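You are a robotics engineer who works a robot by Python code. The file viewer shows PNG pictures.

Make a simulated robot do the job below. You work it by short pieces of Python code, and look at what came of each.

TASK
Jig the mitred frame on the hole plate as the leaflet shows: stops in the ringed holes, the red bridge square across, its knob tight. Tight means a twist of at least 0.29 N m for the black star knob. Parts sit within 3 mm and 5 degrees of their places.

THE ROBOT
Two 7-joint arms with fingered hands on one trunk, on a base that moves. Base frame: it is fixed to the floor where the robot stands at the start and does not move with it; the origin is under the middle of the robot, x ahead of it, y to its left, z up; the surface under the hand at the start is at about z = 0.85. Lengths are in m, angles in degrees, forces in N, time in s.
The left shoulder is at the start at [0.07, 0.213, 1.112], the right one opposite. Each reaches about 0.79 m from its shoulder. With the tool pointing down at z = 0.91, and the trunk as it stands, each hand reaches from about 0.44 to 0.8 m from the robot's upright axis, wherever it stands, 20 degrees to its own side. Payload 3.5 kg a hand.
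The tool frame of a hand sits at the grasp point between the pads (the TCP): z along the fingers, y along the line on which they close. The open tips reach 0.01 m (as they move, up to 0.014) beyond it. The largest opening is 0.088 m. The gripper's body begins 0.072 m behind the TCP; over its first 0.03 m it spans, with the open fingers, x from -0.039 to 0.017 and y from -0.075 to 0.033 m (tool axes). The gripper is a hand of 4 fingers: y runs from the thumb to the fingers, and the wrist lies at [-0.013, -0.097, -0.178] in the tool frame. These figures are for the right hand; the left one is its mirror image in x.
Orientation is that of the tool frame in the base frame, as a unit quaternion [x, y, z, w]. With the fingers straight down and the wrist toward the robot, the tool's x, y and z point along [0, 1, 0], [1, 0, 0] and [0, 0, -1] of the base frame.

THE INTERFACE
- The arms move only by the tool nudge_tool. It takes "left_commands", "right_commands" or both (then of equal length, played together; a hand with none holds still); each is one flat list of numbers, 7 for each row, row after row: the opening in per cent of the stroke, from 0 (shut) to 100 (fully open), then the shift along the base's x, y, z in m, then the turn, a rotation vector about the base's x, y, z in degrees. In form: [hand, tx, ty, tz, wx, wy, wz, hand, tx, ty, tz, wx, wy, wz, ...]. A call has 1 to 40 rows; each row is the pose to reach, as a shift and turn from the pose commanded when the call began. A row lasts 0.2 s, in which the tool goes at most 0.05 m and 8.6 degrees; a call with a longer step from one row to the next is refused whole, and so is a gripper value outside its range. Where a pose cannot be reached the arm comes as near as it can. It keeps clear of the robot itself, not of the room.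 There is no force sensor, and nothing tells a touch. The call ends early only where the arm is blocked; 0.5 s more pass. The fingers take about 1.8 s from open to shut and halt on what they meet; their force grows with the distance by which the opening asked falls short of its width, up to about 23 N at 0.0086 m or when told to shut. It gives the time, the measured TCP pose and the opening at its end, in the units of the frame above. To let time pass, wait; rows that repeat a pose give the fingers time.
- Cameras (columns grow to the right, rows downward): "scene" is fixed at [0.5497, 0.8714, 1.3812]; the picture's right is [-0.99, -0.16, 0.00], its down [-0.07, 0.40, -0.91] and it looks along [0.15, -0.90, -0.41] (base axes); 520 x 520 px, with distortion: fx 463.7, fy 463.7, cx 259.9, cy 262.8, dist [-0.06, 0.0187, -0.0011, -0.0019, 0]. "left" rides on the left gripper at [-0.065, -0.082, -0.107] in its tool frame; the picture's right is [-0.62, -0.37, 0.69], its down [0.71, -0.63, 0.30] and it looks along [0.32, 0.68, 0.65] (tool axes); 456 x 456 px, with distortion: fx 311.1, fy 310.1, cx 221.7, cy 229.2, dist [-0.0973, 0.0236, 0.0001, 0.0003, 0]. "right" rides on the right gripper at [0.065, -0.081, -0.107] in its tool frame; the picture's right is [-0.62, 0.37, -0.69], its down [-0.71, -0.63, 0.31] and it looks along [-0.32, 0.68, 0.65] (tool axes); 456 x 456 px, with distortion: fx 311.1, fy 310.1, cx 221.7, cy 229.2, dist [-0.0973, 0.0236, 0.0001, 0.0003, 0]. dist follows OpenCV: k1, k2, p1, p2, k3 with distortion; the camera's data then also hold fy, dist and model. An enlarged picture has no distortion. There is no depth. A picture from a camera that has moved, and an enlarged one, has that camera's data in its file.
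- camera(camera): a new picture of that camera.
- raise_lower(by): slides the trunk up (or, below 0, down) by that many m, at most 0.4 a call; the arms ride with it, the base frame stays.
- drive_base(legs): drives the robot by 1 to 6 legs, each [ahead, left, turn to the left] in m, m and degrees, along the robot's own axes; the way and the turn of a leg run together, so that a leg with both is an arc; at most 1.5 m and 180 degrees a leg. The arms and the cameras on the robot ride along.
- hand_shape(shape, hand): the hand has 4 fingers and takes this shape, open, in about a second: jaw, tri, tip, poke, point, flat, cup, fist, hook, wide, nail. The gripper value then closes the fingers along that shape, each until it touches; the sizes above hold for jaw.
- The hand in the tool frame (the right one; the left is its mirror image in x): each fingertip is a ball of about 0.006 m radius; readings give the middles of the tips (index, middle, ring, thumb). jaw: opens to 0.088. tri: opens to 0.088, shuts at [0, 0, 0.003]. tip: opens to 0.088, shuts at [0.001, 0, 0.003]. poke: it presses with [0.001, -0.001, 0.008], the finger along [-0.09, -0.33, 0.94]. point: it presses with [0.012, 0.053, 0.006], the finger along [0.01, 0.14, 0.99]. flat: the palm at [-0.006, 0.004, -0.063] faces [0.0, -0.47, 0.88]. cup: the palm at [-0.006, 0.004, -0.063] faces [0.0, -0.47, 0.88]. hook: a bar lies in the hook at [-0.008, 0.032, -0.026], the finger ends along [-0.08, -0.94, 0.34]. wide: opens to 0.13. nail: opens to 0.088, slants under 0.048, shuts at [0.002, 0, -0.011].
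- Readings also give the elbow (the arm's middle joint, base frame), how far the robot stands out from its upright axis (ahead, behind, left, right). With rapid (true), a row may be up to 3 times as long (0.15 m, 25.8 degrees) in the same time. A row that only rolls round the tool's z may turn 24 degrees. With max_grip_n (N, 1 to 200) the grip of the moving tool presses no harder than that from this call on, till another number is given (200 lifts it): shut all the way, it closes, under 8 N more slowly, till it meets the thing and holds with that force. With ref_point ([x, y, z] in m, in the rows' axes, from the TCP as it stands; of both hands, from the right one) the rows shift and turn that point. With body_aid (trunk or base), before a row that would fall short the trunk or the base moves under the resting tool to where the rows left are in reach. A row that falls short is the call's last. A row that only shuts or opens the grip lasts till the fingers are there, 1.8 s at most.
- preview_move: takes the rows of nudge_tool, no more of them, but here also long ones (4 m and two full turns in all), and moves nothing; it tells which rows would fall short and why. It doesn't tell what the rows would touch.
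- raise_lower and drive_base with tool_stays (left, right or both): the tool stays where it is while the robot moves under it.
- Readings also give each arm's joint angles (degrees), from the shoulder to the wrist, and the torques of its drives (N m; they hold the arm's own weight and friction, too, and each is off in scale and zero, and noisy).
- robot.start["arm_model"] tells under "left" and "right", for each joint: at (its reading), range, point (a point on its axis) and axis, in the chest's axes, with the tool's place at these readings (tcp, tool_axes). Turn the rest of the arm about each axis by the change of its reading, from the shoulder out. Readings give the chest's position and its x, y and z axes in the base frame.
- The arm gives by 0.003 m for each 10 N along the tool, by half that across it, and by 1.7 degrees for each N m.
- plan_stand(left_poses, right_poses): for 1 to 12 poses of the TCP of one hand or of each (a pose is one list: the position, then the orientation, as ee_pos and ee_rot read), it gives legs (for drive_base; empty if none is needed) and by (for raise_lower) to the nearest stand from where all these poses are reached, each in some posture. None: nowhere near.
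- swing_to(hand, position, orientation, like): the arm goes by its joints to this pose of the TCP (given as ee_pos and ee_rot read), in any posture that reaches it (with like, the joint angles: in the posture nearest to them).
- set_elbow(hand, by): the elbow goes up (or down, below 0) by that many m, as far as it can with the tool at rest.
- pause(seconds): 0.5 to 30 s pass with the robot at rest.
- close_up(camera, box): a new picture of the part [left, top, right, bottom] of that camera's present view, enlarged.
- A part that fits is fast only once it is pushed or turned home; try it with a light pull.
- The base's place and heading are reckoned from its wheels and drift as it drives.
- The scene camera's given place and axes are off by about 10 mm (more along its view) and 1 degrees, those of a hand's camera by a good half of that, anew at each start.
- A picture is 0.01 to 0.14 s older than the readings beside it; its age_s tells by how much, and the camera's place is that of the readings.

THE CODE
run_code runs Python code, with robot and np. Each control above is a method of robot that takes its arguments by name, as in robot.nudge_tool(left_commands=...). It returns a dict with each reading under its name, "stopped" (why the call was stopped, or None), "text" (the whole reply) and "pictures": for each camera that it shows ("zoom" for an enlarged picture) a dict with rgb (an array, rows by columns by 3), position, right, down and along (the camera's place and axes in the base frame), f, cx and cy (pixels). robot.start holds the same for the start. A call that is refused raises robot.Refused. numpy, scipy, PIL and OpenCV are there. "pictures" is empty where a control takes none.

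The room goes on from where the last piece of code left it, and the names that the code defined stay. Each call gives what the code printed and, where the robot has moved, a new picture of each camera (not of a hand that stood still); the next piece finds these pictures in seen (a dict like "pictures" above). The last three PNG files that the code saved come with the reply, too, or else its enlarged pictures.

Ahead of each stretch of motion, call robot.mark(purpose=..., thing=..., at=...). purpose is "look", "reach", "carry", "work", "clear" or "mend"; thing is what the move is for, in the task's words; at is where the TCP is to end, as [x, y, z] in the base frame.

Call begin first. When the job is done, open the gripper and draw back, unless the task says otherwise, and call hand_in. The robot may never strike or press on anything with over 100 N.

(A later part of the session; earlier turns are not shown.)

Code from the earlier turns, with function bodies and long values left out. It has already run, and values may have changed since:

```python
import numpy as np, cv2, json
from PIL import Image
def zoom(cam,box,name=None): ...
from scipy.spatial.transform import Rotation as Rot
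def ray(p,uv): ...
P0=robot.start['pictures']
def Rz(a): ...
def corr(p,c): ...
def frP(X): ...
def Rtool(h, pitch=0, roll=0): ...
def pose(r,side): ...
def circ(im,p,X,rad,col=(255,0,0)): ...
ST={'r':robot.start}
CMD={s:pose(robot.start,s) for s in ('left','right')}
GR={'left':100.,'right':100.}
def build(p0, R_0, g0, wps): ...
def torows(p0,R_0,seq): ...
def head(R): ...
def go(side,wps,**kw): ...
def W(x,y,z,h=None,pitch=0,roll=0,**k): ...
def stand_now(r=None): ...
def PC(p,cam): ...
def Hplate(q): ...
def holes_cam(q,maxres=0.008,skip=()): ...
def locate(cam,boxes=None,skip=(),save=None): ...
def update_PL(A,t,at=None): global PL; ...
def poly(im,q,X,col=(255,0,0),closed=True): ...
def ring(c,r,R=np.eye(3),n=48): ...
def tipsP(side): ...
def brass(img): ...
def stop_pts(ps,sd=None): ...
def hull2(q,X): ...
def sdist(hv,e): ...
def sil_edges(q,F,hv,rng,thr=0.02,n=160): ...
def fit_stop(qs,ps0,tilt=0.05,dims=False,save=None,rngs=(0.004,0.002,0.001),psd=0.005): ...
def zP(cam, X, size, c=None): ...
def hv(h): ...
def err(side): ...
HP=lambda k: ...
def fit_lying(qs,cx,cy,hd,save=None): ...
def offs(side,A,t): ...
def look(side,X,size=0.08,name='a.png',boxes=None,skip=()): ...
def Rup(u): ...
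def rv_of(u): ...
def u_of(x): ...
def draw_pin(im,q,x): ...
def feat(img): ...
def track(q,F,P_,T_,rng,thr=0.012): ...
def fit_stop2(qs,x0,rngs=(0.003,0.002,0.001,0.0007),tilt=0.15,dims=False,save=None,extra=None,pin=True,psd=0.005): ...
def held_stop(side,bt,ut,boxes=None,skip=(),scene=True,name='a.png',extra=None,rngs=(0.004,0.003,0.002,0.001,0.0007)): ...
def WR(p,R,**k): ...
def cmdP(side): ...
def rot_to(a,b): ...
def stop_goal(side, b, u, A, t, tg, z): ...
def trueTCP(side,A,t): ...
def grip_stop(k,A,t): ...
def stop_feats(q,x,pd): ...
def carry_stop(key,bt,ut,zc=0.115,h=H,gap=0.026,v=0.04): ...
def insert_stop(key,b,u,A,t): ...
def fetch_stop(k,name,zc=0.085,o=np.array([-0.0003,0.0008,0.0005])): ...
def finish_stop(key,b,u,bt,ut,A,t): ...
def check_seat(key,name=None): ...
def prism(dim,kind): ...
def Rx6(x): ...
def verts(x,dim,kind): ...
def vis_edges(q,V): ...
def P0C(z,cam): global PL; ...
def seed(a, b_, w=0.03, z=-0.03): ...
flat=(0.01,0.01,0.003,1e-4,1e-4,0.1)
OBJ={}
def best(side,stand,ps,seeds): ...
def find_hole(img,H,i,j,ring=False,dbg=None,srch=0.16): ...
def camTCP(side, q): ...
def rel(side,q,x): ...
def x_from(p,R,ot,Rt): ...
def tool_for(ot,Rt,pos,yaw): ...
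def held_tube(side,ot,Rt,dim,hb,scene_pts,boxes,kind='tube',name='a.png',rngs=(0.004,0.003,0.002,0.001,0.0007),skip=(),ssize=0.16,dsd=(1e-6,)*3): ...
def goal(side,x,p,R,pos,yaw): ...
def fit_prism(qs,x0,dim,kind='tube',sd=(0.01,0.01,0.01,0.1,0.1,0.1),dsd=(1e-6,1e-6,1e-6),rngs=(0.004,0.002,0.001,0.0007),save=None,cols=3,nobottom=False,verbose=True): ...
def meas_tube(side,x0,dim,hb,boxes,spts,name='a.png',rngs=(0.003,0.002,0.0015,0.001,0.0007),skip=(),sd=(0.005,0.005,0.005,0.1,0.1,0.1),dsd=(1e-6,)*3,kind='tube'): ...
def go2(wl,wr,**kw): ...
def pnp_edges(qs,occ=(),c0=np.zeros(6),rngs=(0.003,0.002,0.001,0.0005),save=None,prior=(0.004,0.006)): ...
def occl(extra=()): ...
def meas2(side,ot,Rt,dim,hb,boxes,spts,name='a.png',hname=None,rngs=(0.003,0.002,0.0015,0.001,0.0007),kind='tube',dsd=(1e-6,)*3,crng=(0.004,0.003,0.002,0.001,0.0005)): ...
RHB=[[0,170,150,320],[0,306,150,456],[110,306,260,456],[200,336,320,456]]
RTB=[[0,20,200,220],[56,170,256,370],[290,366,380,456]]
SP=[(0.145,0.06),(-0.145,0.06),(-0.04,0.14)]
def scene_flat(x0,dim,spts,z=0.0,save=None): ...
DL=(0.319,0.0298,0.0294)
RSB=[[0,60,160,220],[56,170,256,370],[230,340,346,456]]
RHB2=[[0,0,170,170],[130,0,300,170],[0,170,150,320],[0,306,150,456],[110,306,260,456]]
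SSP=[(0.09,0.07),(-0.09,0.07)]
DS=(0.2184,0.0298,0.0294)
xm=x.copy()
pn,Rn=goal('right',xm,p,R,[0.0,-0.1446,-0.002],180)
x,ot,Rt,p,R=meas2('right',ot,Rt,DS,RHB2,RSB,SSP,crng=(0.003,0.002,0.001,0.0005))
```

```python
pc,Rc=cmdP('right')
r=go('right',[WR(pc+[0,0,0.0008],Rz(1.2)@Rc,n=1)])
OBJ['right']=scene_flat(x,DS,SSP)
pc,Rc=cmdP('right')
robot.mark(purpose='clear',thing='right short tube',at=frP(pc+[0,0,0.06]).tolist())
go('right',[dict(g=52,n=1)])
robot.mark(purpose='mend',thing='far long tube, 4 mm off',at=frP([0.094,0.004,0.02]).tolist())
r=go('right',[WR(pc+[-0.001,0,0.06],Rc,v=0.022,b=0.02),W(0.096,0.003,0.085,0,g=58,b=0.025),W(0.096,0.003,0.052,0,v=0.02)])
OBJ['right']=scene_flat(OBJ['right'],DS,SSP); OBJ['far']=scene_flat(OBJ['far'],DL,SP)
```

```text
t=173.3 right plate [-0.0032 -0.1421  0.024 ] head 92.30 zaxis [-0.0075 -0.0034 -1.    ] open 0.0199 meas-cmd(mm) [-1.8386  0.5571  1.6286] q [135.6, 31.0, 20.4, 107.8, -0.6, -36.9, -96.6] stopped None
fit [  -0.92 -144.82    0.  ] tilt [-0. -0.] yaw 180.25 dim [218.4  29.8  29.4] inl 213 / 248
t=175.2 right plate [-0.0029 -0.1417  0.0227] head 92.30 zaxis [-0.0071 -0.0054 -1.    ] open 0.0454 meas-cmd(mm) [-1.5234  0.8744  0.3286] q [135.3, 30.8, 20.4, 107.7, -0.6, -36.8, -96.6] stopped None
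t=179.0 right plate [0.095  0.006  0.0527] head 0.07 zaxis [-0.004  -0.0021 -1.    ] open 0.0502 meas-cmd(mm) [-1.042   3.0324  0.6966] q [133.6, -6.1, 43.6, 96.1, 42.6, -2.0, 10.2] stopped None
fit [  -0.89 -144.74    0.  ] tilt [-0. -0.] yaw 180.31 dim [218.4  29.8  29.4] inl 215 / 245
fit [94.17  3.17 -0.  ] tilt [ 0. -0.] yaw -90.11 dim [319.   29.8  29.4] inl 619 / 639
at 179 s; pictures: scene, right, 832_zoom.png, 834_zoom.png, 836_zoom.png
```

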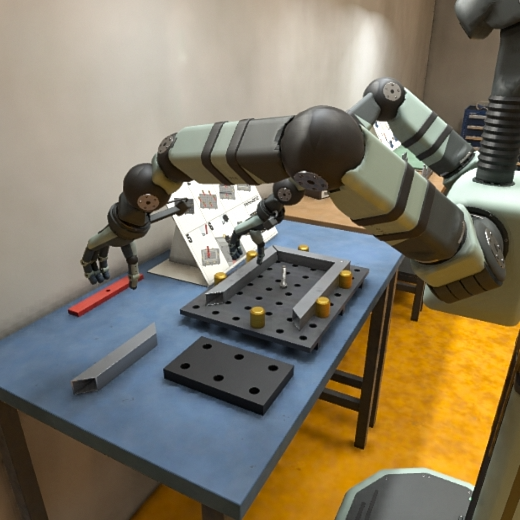

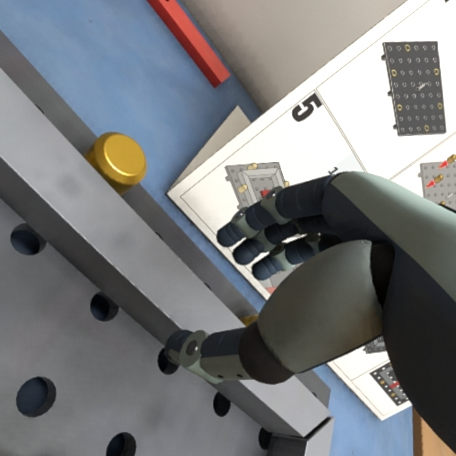

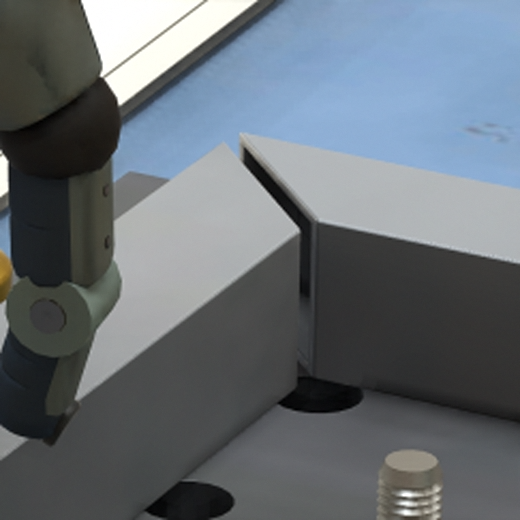

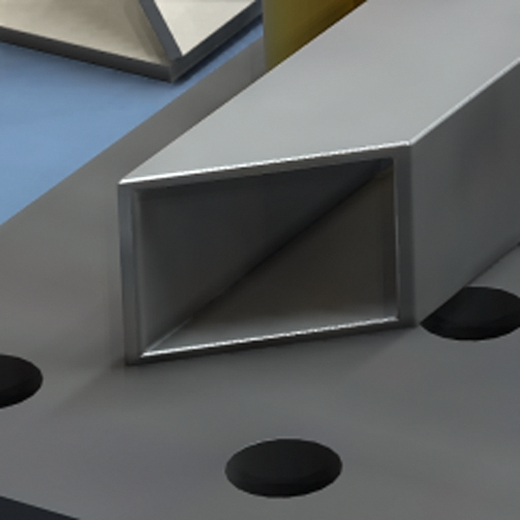

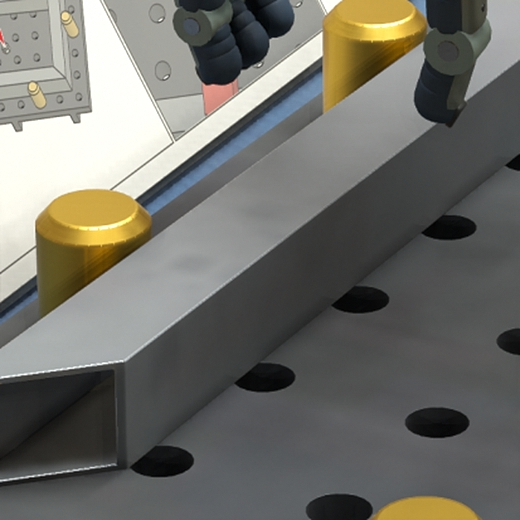

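```python
def flat_hand(side,x0,dim,hb,boxes,save=None):
    hq=[PC(zoom(side,b_),side) for b_ in hb]; c=pnp_edges(hq,occl(),rngs=(0.004,0.003,0.002,0.001,0.0005))
    qs=[corr(PC(zoom(side,b_),side),c) for b_ in boxes]; p,R=camTCP(side,qs[0])
    x=fit_prism(qs,np.r_[x0[:2],0.0002,0,0,x0[5]],dim,sd=(0.003,0.003,1e-5,1e-5,1e-5,0.02),rngs=(0.002,0.0015,0.001,0.0007),save=save)
    print('tcp',p*1000,'tcp-cmd',(p-cmdP(side)[0])*1000); return x,p,R
xh,p,R=flat_hand('right',OBJ['far'],DL,RHB,[[0,60,200,260],[80,210,280,410],[260,376,340,456]])
pc,Rc=cmdP('right'); g=pc+(np.array([xh[0]+0.001,xh[1],0.021])-p); Rg=Rtool(2.0)
r=go('right',[WR([g[0],g[1],0.04],Rg,v=0.013),WR(g,Rg,v=0.012)])
r=go('right',[dict(g=0,n=1)],max_grip_n=14)
xf=scene_flat(OBJ['far'],DL,SP); xh,p,R=flat_hand('right',xf,DL,RHB,RTB,save='a.png')
```

```text
edges 278 / 291 d mm [ 0.7378  1.1787 -0.0156] deg [-0.023   0.0142  0.0208] sd [0.0987 0.1589 0.107 ]
fit [94.55  3.84  0.2 ] tilt [ 0. -0.] yaw -90.24 dim [319.   29.8  29.4] inl 311 / 322
tcp [94.1826  3.2583 52.8017] tcp-cmd [-1.8174  0.2583  0.8017]
t=180.5 right plate [0.0957 0.0062 0.0219] head 2.20 zaxis [-0.0034 -0.0049 -1.    ] open 0.0502 meas-cmd(mm) [-1.7156  2.5839  1.6983] q [129.6, -6.6, 41.5, 96.2, 39.9, 2.3, 8.8] stopped None
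t=182.4 right plate [0.0955 0.0061 0.0218] head 2.20 zaxis [-0.0029 -0.0077 -1.    ] open 0.0249 meas-cmd(mm) [-1.9051  2.52    1.5983] q [129.6, -6.6, 41.5, 96.3, 39.9, 2.3, 8.7] stopped None
fit [93.44  3.13 -0.  ] tilt [ 0. -0.] yaw -90.42 dim [319.   29.8  29.4] inl 603 / 621
edges 205 / 230 d mm [1.2949 1.6313 0.1771] deg [-0.0879  0.101  -0.0679] sd [0.1011 0.1567 0.0879]
fit [93.77  3.6   0.2 ] tilt [ 0. -0.] yaw -90.51 dim [319.   29.8  29.4] inl 293 / 296
tcp [95.1053  2.578  20.3313] tcp-cmd [-2.2636 -0.9993  0.1329]
at 182 s; pictures: scene, right, a.png
```

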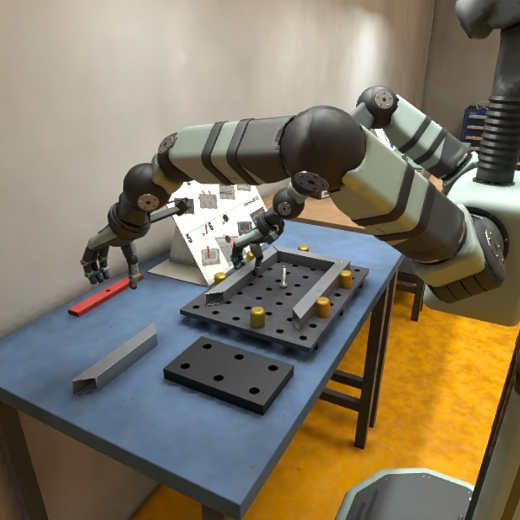

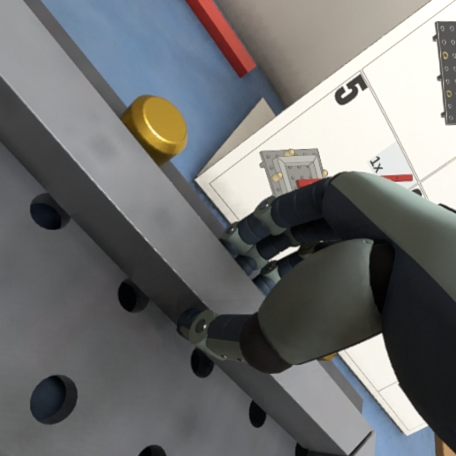

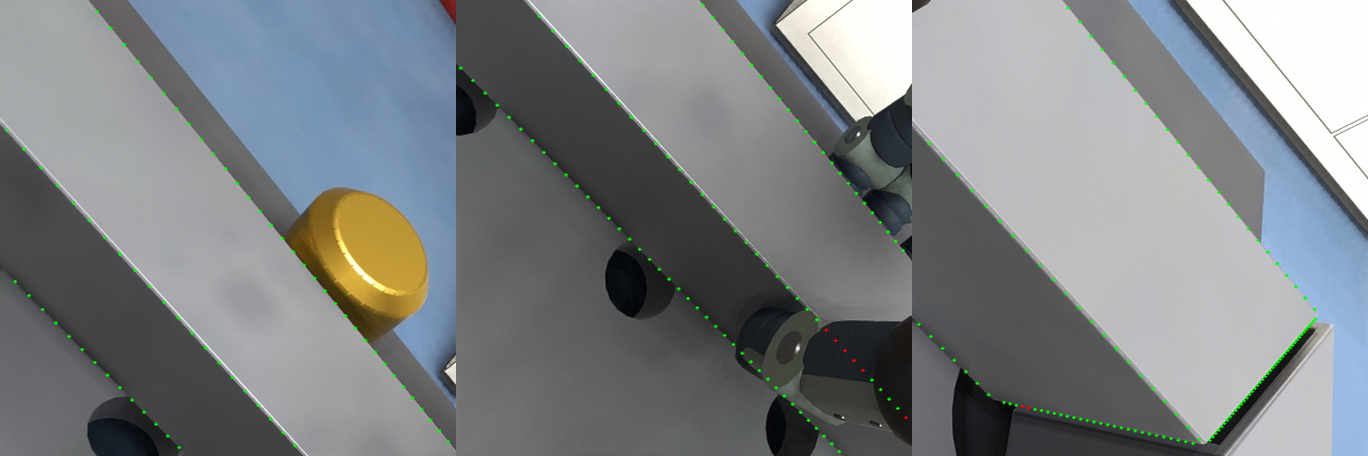

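```python
pc,Rc=cmdP('right')
r=go('right',[WR(pc+[0.0022,-0.0043,0],Rz(0.6)@Rc,n=3)])
xf=scene_flat([0.095,0,0,0,0,-np.pi/2],DL,SP); xh,p,R=flat_hand('right',xf,DL,RHB,RTB,save='a.png'); OBJ['right']=scene_flat(OBJ['right'],DS,SSP)
```

```text
t=183.4 right plate [0.0989 0.0012 0.0203] head 2.62 zaxis [-0.0028 -0.0005 -1.    ] open 0.0243 meas-cmd(mm) [-0.6738  1.9615  0.0983] q [129.5, -5.9, 41.0, 96.3, 39.0, 2.5, 7.7] stopped None
fit [95.13  0.53 -0.  ] tilt [ 0. -0.] yaw -90.03 dim [319.   29.8  29.4] inl 613 / 633
edges 205 / 231 d mm [ 0.2212  1.1103 -0.6827] deg [0.0125 0.1799 0.0589] sd [0.1186 0.1743 0.0961]
fit [95.54  0.98  0.2 ] tilt [ 0. -0.] yaw -90.09 dim [319.   29.8  29.4] inl 287 / 291
tcp [97.3218 -0.3474 20.5764] tcp-cmd [-2.2471  0.3754  0.378 ]
fit [  -0.88 -144.74    0.  ] tilt [-0. -0.] yaw 180.32 dim [218.4  29.8  29.4] inl 225 / 252
at 183 s; pictures: scene, right, a.png
```

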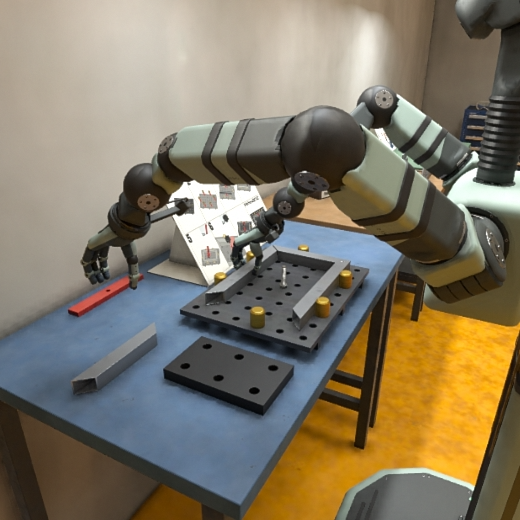

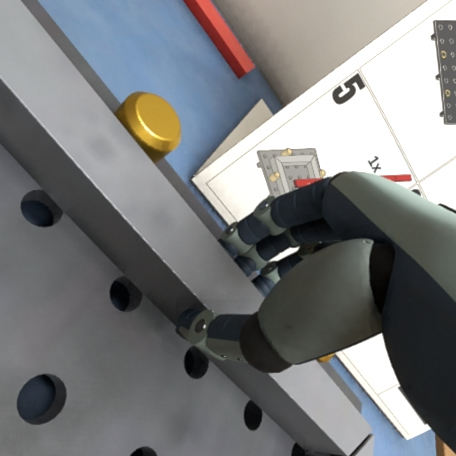

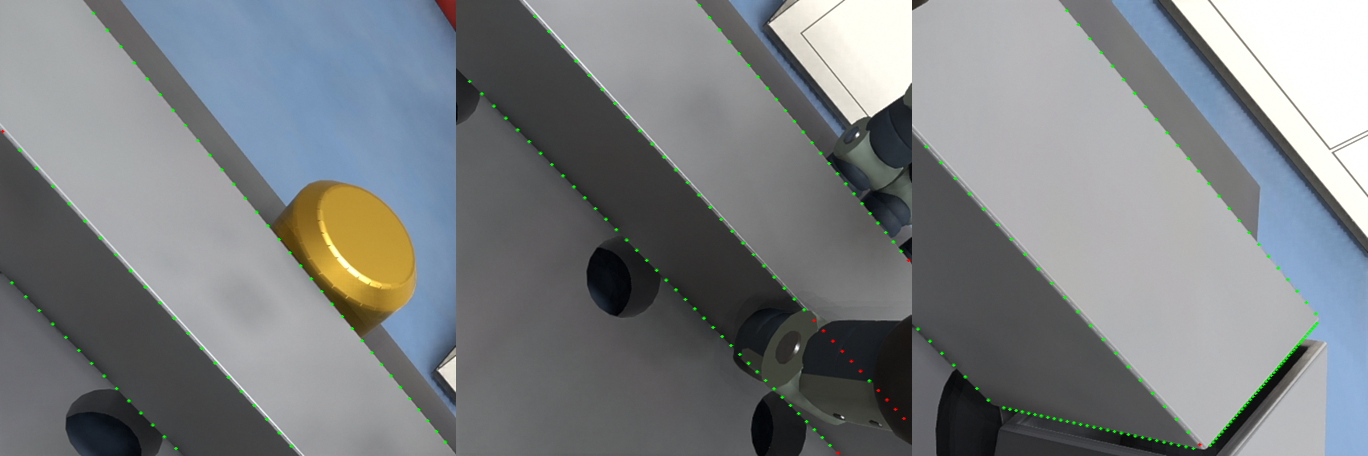

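```python
pc,Rc=cmdP('right')
r=go('right',[WR(pc+[0.0,-0.0014,0],Rc,n=2)])
xf=scene_flat(xf,DL,SP); xh,p,R=flat_hand('right',xf,DL,RHB,RTB); OBJ['right']=scene_flat(OBJ['right'],DS,SSP)
CMD['left']=pose(ST['r'],'left')
qs=[PC(zoom('left',b_),'left') for b_ in [[336,190,456,310],[230,290,350,410]]]
xl=fit_prism(qs+[zP('scene',[0.152,0.28,-0.015],0.08),zP('scene',[0.152,0.465,-0.015],0.08)],OBJ['LS'][:6],DS,sd=flat,save='a.png',cols=2)
xl2=scene_flat(OBJ['LS'],DS,SSP,z=-0.0316); print(cmdP('left')[0])
```

```text
t=184.0 right plate [0.0973 0.0001 0.0199] head 2.62 zaxis [-0.0028 -0.0005 -1.    ] open 0.0242 meas-cmd(mm) [-2.2826  2.1861 -0.3017] q [129.6, -5.6, 40.9, 96.6, 39.0, 2.7, 7.6] stopped None
fit [95.2  -1.23 -0.  ] tilt [ 0. -0.] yaw -89.98 dim [319.   29.8  29.4] inl 613 / 633
edges 205 / 232 d mm [ 1.1062  1.7853 -1.5862] deg [-0.0842  0.1     0.0139] sd [0.1069 0.1657 0.0916]
fit [95.55 -0.63  0.2 ] tilt [ 0. -0.] yaw -90.09 dim [319.   29.8  29.4] inl 286 / 287
tcp [97.3716 -1.9836 20.6171] tcp-cmd [-2.1972  0.1392  0.4187]
fit [  -0.95 -144.49    0.  ] tilt [-0. -0.] yaw 180.5 dim [218.4  29.8  29.4] inl 213 / 246
fit [154.17 373.35 -33.74] tilt [ 0. -0.] yaw -89.72 dim [218.4  29.8  29.4] inl 391 / 551
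fit [151.26 371.97 -31.6 ] tilt [ 0. -0.] yaw -89.85 dim [218.4  29.8  29.4] inl 294 / 294
[0.1495 0.3648 0.1398]
at 184 s; pictures: scene, a.png
```

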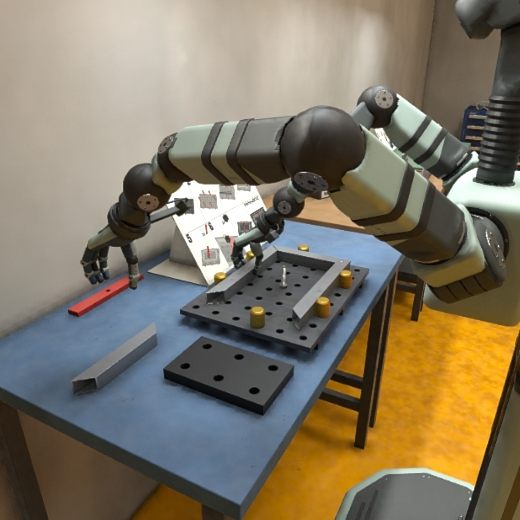

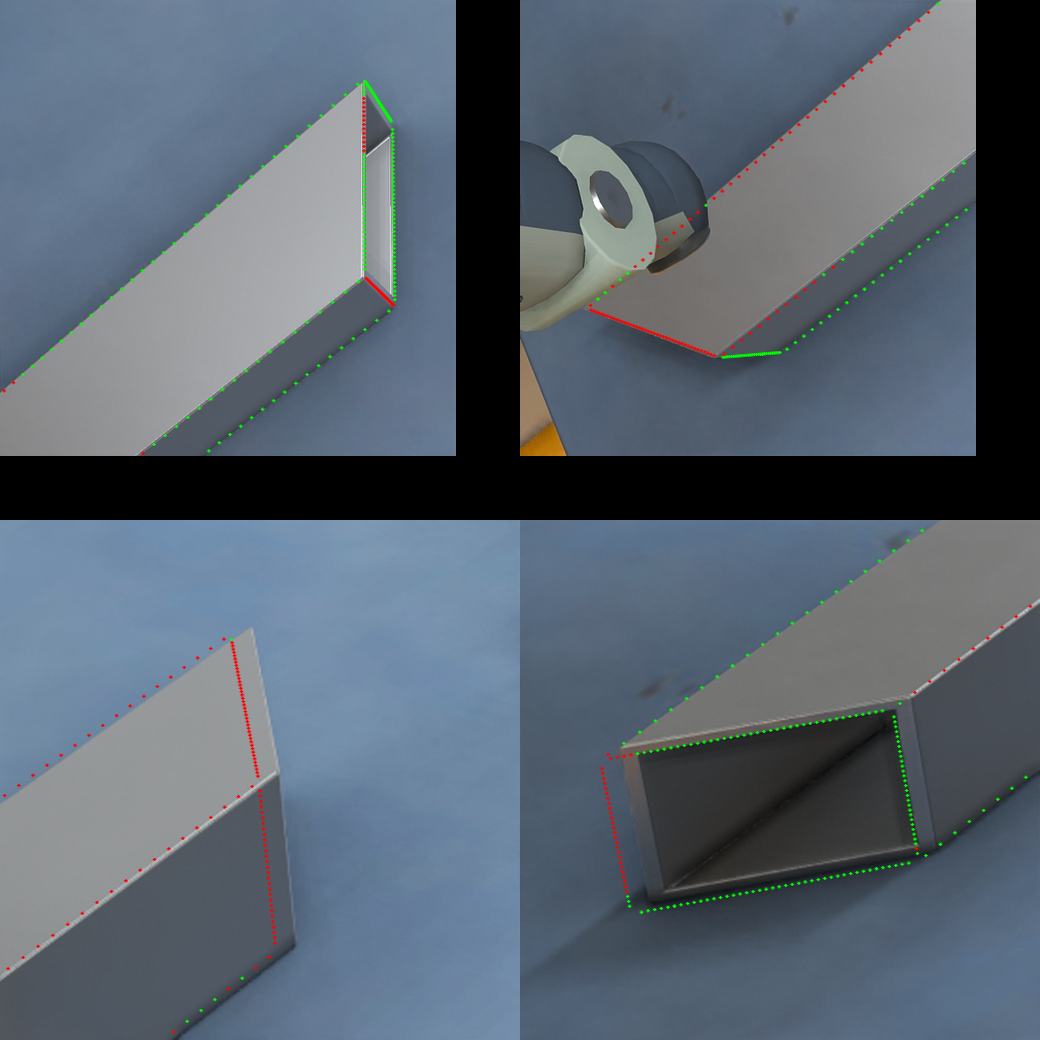

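```python
OBJ['far']=(xf+xh)/2; OBJ['far'][2]=0; OBJ['LS']=xl2
q=PC(zoom('scene',[300,160,520,520],'a.png'),'scene')
sc=PC(P0['scene'],'scene')
def ony(uv,y):
    d=ray(sc,uv)[0]; o=sc['position']; return o+d*(y-o[1])/d[1]
for n,uv in dict(torso_low=(425,312),torso_low2=(520,325),column_top=(517,335),column_mid=(497,420),column_low=(472,515),base=(337,515),base2=(390,470)).items(): print(n,[np.round(ony(uv,y),3) for y in (-0.1,0,0.1)])
print(stand_now())
```

```text
torso_low [array([-0.312, -0.1  , -0.033]), array([-0.321,  0.   ,  0.021]), array([-0.33 ,  0.1  ,  0.075])]
torso_low2 [array([-0.506, -0.1  , -0.011]), array([-0.495, -0.   ,  0.04 ]), array([-0.485,  0.1  ,  0.092])]
column_top [array([-0.506, -0.1  , -0.036]), array([-0.495,  0.   ,  0.018]), array([-0.484,  0.1  ,  0.072])]
column_mid [array([-0.516, -0.1  , -0.268]), array([-0.504, -0.   , -0.19 ]), array([-0.492,  0.1  , -0.113])]
column_low [array([-0.525, -0.1  , -0.593]), array([-0.513,  0.   , -0.482]), array([-0.5  ,  0.1  , -0.371])]
base [array([-0.168, -0.1  , -0.809]), array([-0.192,  0.   , -0.676]), array([-0.215,  0.1  , -0.543])]
base2 [array([-0.299, -0.1  , -0.542]), array([-0.309,  0.   , -0.436]), array([-0.32,  0.1 , -0.33])]
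[-0.4477  0.0009 -0.1751]
at 184 s; pictures: a.png
```

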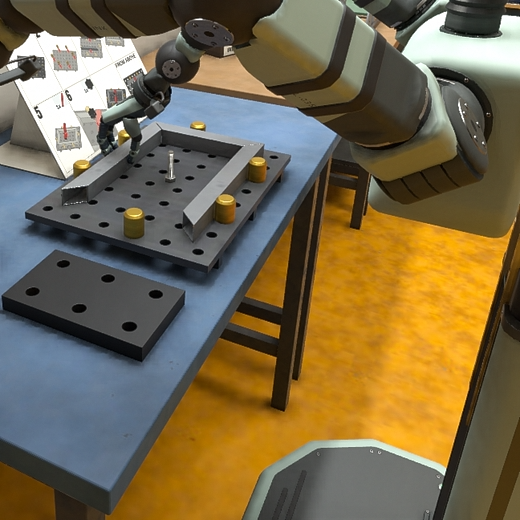

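```python
pc,Rc=cmdP('right')
robot.mark(purpose='clear',thing='far long tube',at=frP([0.03,-0.33,0.17]).tolist())
go('right',[dict(g=58,n=1)])
robot.mark(purpose='reach',thing='short tube on the left',at=frP([0.152,0.3665,-0.011]).tolist())
r=robot.hand_shape(shape='tri',hand='left'); ST['r']=r; GR['left']=100.
r=go2([W(0.152,0.366,0.07,0,g=62,v=0.02),W(0.152,0.366,0.025,0,v=0.018)],[WR(pc+[-0.001,0,0.065],Rc,v=0.025,b=0.025),W(0.03,-0.33,0.17,-15)])
OBJ['far']=scene_flat(OBJ['far'],DL,SP); OBJ['right']=scene_flat(OBJ['right'],DS,SSP)
qs=[PC(zoom('left',b_),'left') for b_ in [[296,100,456,260],[200,200,400,400],[110,330,226,446]]]
xl=fit_prism(qs,OBJ['LS'][:6],DS,sd=(0.01,0.01,0.002,0.003,0.003,0.02),save='a.png',rngs=(0.005,0.003,0.002,0.001,0.0007))
ot,Rt=rel('left',qs[0],xl); p,R=camTCP('left',qs[0]); print(ot*1000,np.degrees(xl[5])+90-head(R),(p-cmdP('left')[0])*1000)
q=zP('scene',[0.152,0.366,0.01],0.12); im=q['rgb'].copy()
for t_ in OBJ['LS'][:3]-R@ot+np.array(ST['r']['left_fingertips'])@R.T: circ(im,q,t_,0.006,(0,255,255))
Image.fromarray(im).save('b.png')
```

```text
t=185.6 right plate [ 0.0976 -0.0003  0.0201] head 2.53 zaxis [-0.0006 -0.0044 -1.    ] open 0.0507 meas-cmd(mm) [-1.9334  1.7762 -0.1017] q [129.7, -5.7, 40.9, 96.6, 39.1, 2.7, 7.7] stopped None
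t=189.6 left plate [0.153  0.3642 0.025 ] head -0.50 zaxis [ 0.  0. -1.] open 0.0550 meas-cmd(mm) [ 1.0004 -1.7718 -0.0034] q [130.3, 44.1, 24.4, 86.7, 26.6, -5.3, -45.8] stopped None
t=189.6 right plate [ 0.0286 -0.3248  0.1693] head -15.07 zaxis [-0.0001  0.0028 -1.    ] open 0.0510 meas-cmd(mm) [-1.3655  5.2262 -0.7034] q [170.1, 39.5, 17.5, 117.5, 48.6, -8.5, -17.3] stopped None
fit [95.15 -1.53 -0.  ] tilt [ 0. -0.] yaw -90.0 dim [319.   29.8  29.4] inl 646 / 661
fit [  -0.95 -144.61    0.  ] tilt [-0. -0.] yaw 180.43 dim [218.4  29.8  29.4] inl 217 / 249
fit [153.1  374.87 -31.71] tilt [ 0.04 -0.07] yaw -89.94 dim [218.4  29.8  29.4] inl 433 / 453
[ 9.0802  0.1101 56.9451] 0.35842287768187425 [ 0.9666 -0.2848  0.2222]
at 190 s; pictures: scene, right, left, a.png, b.png
```

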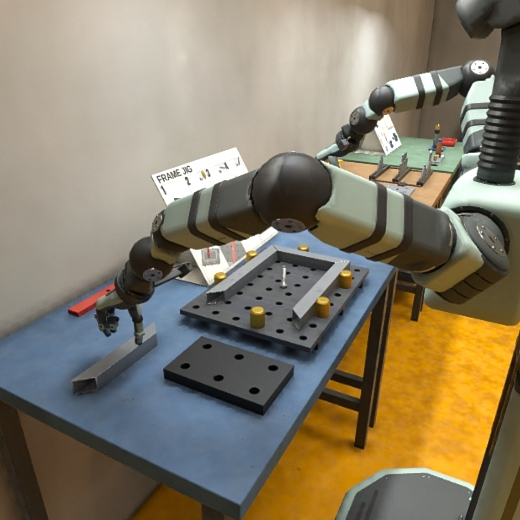

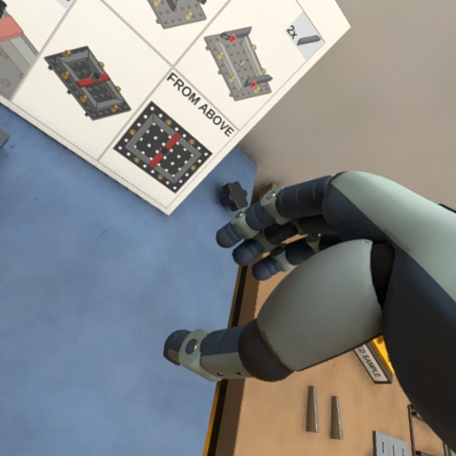

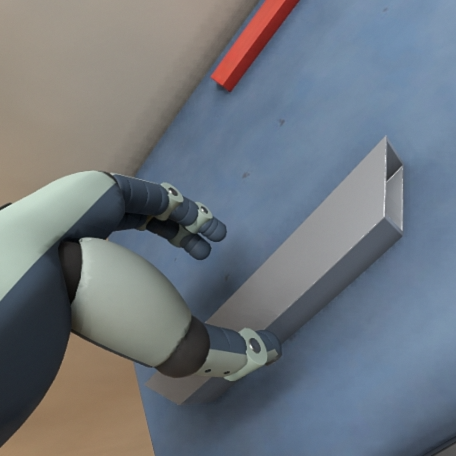

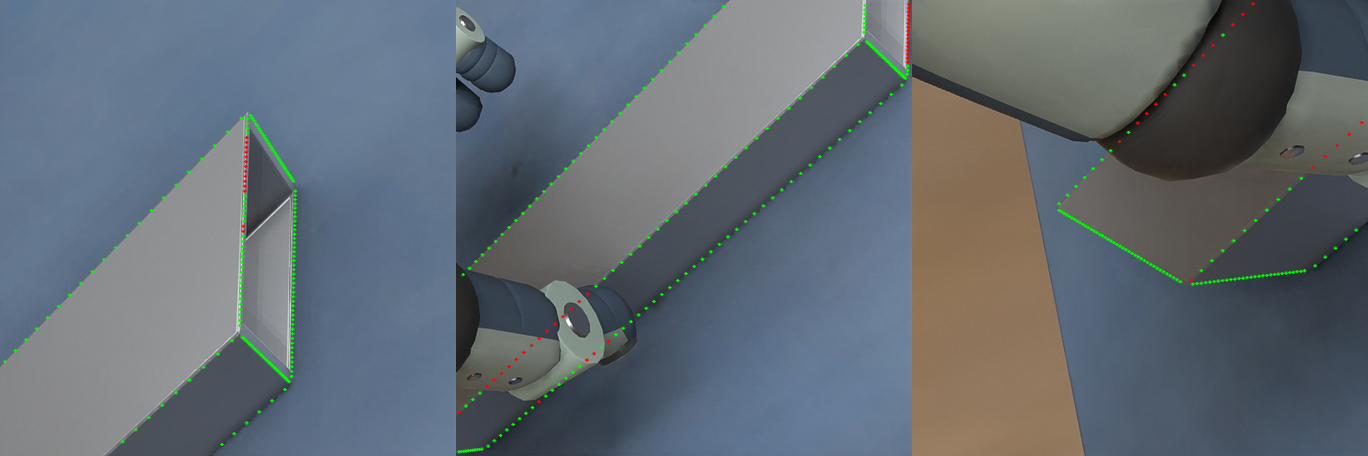

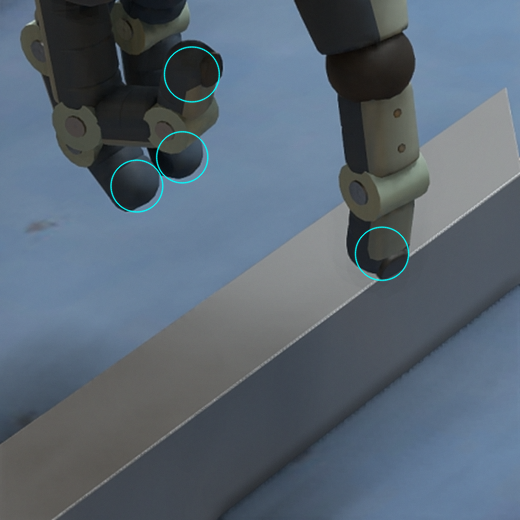

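```python
pc,Rc=cmdP('left'); want=np.array([0.0055,-0.0005,0.021]); g=pc+Rc@(ot-want)
r=go('left',[WR([g[0],g[1],pc[2]-0.012],Rc,v=0.013),WR(g,Rc,v=0.013)])
r=go('left',[dict(g=0,n=1)],max_grip_n=20); print(r['left_fingertips'])
robot.mark(purpose='carry',thing='short tube to the left stop',at=frP([0.005,0.1445,0.021]).tolist())
r=go('left',[WR(g+[0,0,0.024],Rc,v=0.008)]); print(r['left_fingertips'])
LSB=[[306,60,456,210],[200,170,400,370],[90,330,206,446]]
qs=[PC(zoom('left',b_),'left') for b_ in LSB]; p,R=camTCP('left',qs[0])
best_=None
for tl in (0,-4,-8):
    Rt0=Rot.from_rotvec([0,np.radians(tl),0]).as_matrix()@Rt
    xl=fit_prism(qs,x_from(p,R,want,Rt0),DS,sd=(0.005,0.005,0.005,0.2,0.2,0.2),save=f'{"abc"[-tl//4]}.png',rngs=(0.006,0.004,0.003,0.002,0.001,0.0007))
```

```text
t=190.7 left plate [ 0.1523  0.3681 -0.0116] head -0.34 zaxis [-0.0016  0.0012 -1.    ] open 0.0550 meas-cmd(mm) [-0.2867 -1.4646 -0.6583] q [125.3, 44.4, 24.0, 85.9, 22.7, -2.6, -46.3] stopped None
t=192.8 left plate [ 0.1529  0.3671 -0.0103] head -0.50 zaxis [ 0.  0. -1.] open 0.0218 meas-cmd(mm) [ 0.2542 -2.4431  0.6417] q [125.2, 44.3, 24.0, 85.7, 22.6, -2.7, -46.3] stopped None
[[-0.0072, 0.0164, 0.0022], [0.0067, 0.017, 0.0026], [0.0218, -0.0045, -0.0503], [0.0, -0.0195, 0.0019]]
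t=194.0 left plate [0.1528 0.3681 0.0136] head -0.50 zaxis [-0.0016  0.0012 -1.    ] open 0.0215 meas-cmd(mm) [ 0.1563 -1.5264  0.5417] q [129.2, 44.3, 23.5, 86.5, 24.9, -4.8, -46.1] stopped None
[[-0.0072, 0.0164, 0.0022], [0.0067, 0.017, 0.0026], [0.0213, -0.0041, -0.0538], [0.0, -0.0195, 0.0019]]
fit [152.54 373.78  -8.57] tilt [-3.37  0.03] yaw -90.25 dim [218.4  29.8  29.4] inl 395 / 403
fit [152.54 373.78  -8.57] tilt [-3.37  0.02] yaw -90.25 dim [218.4  29.8  29.4] inl 394 / 402
fit [152.54 373.78  -8.57] tilt [-3.37  0.02] yaw -90.25 dim [218.4  29.8  29.4] inl 394 / 401
at 194 s; pictures: scene, left, a.png, b.png, c.png
```

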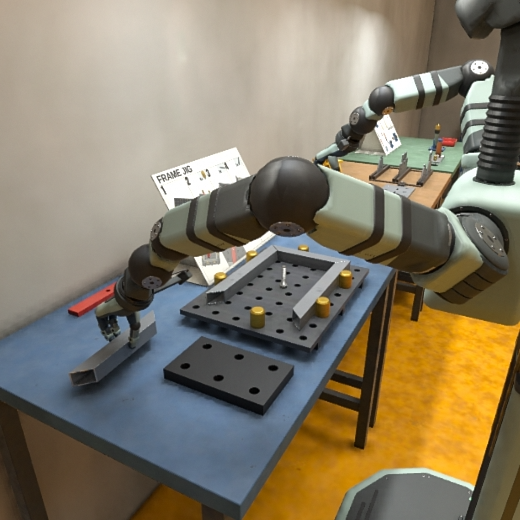

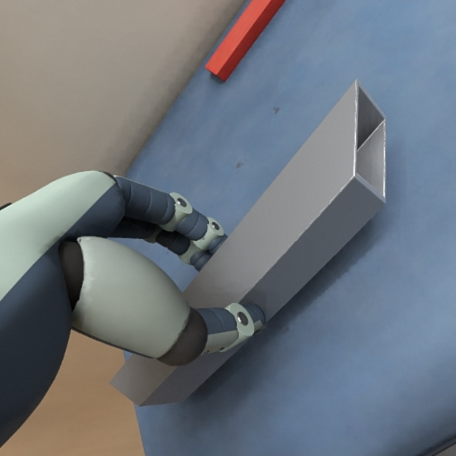

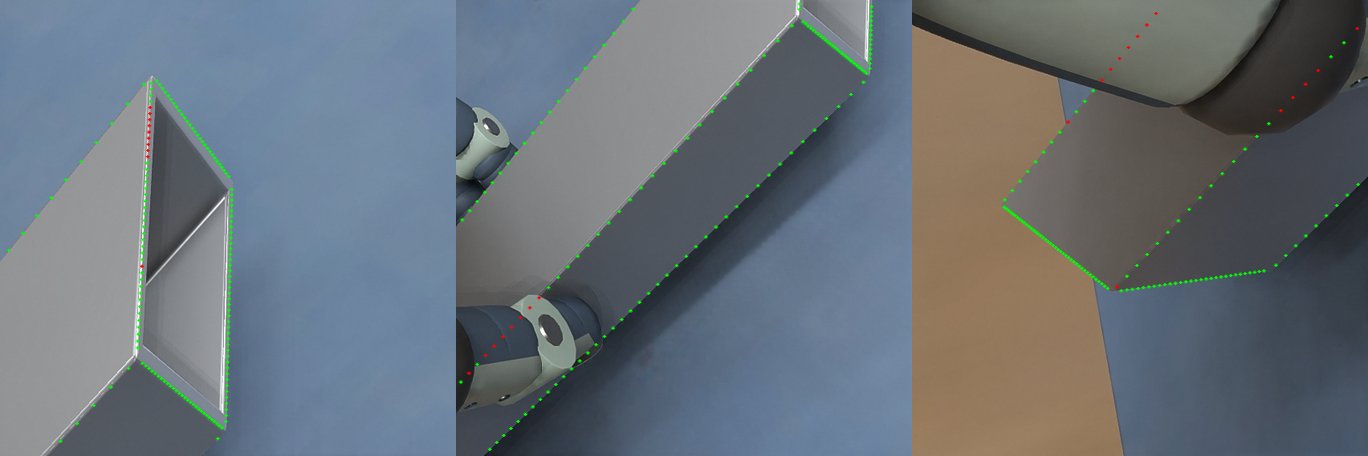

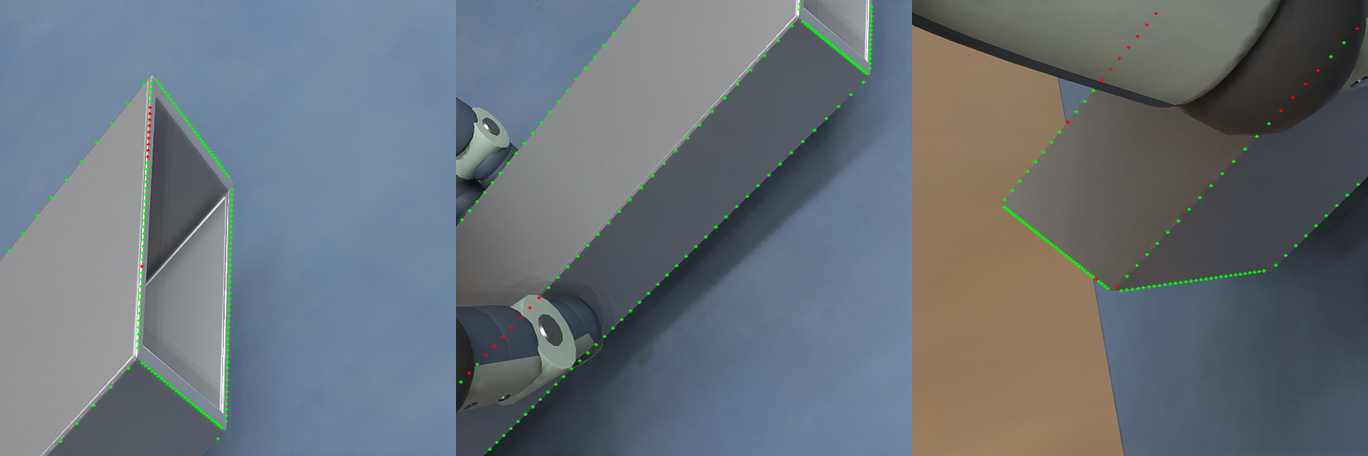

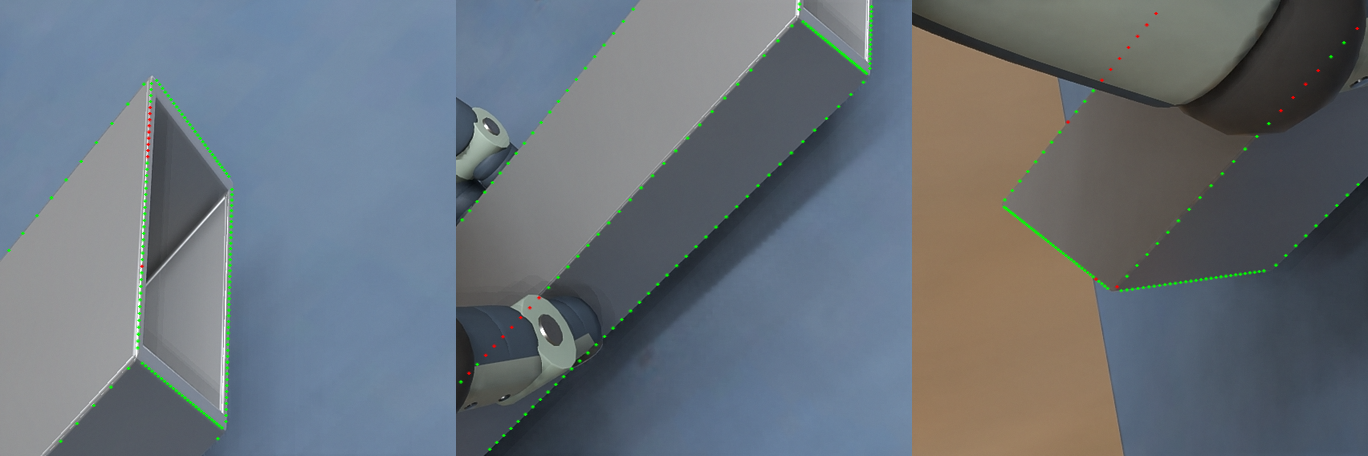

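```python
ot,Rt=rel('left',qs[0],xl); print(ot*1000)
pg,Rg=tool_for(ot,Rt,[0,0.1455,0.046],0); pc,Rc=cmdP('left'); print(head(Rc),head(Rg),Rg[:,2])
Rm=Rot.from_rotvec(Rot.from_matrix(Rg@Rc.T).as_rotvec()*0.15).as_matrix()@Rc
wL=[WR([pc[0]-0.01,pc[1]-0.01,0.1],Rm,v=0.025,b=0.035),WR([pg[0],pg[1],0.1],Rg,v=0.03,w=6,b=0.02),WR(pg,Rg,v=0.012)]
o=robot.preview_move(left_commands=torows(*CMD['left'],build(*CMD['left'],0,wL))); print(o['text'])
if 'every row' in o['text']:
    r=go('left',wL); print(r['left_fingertips'])
```

```text
[ 4.7712 -0.2349 22.2703]
1.3411560955271113e-15 89.83894697488323 [-0.0575  0.0003 -0.9984]
every row is in reach
left fingertips at the last pose, as now bent (base frame): [[0.7, 0.058, 0.949], [0.687, 0.062, 0.95], [0.669, 0.046, 1.008], [0.681, 0.025, 0.951]]
t=199.0 left plate [0.0063 0.1442 0.0677] head 89.27 zaxis [-0.0582 -0.0031 -0.9983] open 0.0197 meas-cmd(mm) [ 0.2596 -1.5613 -0.2634] q [137.6, -12.4, 34.8, 95.5, 70.9, -45.4, 72.8] stopped None
[[-0.0077, 0.0171, 0.0046], [0.0059, 0.0175, 0.0029], [0.02, -0.0032, -0.0553], [-0.002, -0.0204, 0.0029]]
at 199 s; pictures: scene, left
```

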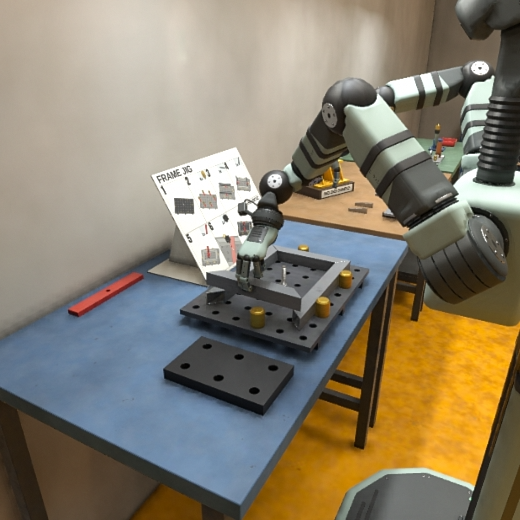

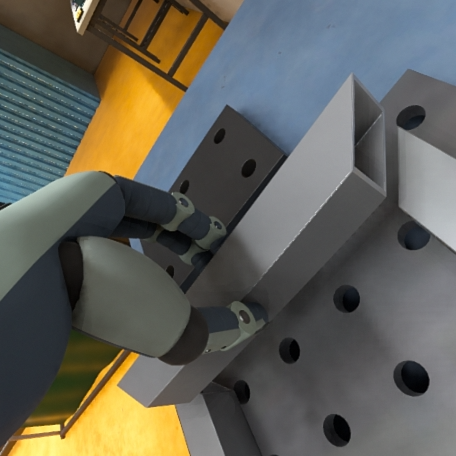

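```python
LHB=[[336,40,456,160],[306,190,456,340],[306,306,456,456],[200,306,350,456]]
x,ot,Rt,p,R=meas2('left',ot,Rt,DS,LHB,LSB,SSP,hname='b.png',rngs=(0.004,0.003,0.002,0.001,0.0007))
def mitres(side):
    hq=[PC(zoom(side,b_),side) for b_ in LHB]; c=pnp_edges(hq,occl([verts(x,DS,'tube')]))
    for k,b_ in (('far',[366,110,456,260]),('near',[160,366,270,456])):
        q=corr(PC(zoom(side,b_),side),c); xx=fit_prism([q],np.r_[OBJ[k][:2],0.0002,0,0,OBJ[k][5]],DL,sd=(0.003,0.003,1e-5,1e-5,1e-5,0.0005),rngs=(0.002,0.0015,0.001,0.0007),nobottom=True)
mitres('left')
```

```text
edges 322 / 330 d mm [ 1.4314  2.5456 -2.2029] deg [-0.0769  0.0659  0.0564] sd [0.1358 0.1334 0.0738]
fit [  1.7  140.64  45.13] tilt [-0.41 -1.  ] yaw 1.47 dim [218.4  29.8  29.4] inl 349 / 386
fit [  0.46 139.76  45.99] tilt [-0.82 -1.86] yaw 0.4 dim [218.4  29.8  29.4] inl 568 / 631
in tool [ 2.8325 -0.8996 22.9069] tcp-cmd [-1.4233 -5.045   0.7285]
edges 322 / 330 d mm [ 1.4317  2.5406 -2.2013] deg [-0.0787  0.0657  0.057 ] sd [0.1366 0.133  0.0743]
fit [95.49 -2.05  0.2 ] tilt [-0.  0.] yaw -90.0 dim [319.   29.8  29.4] inl 74 / 74
fit [-95.22   0.31   0.2 ] tilt [0. 0.] yaw 90.1 dim [319.   29.8  29.4] inl 61 / 73
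at 199 s; pictures: b.png, a.png
```

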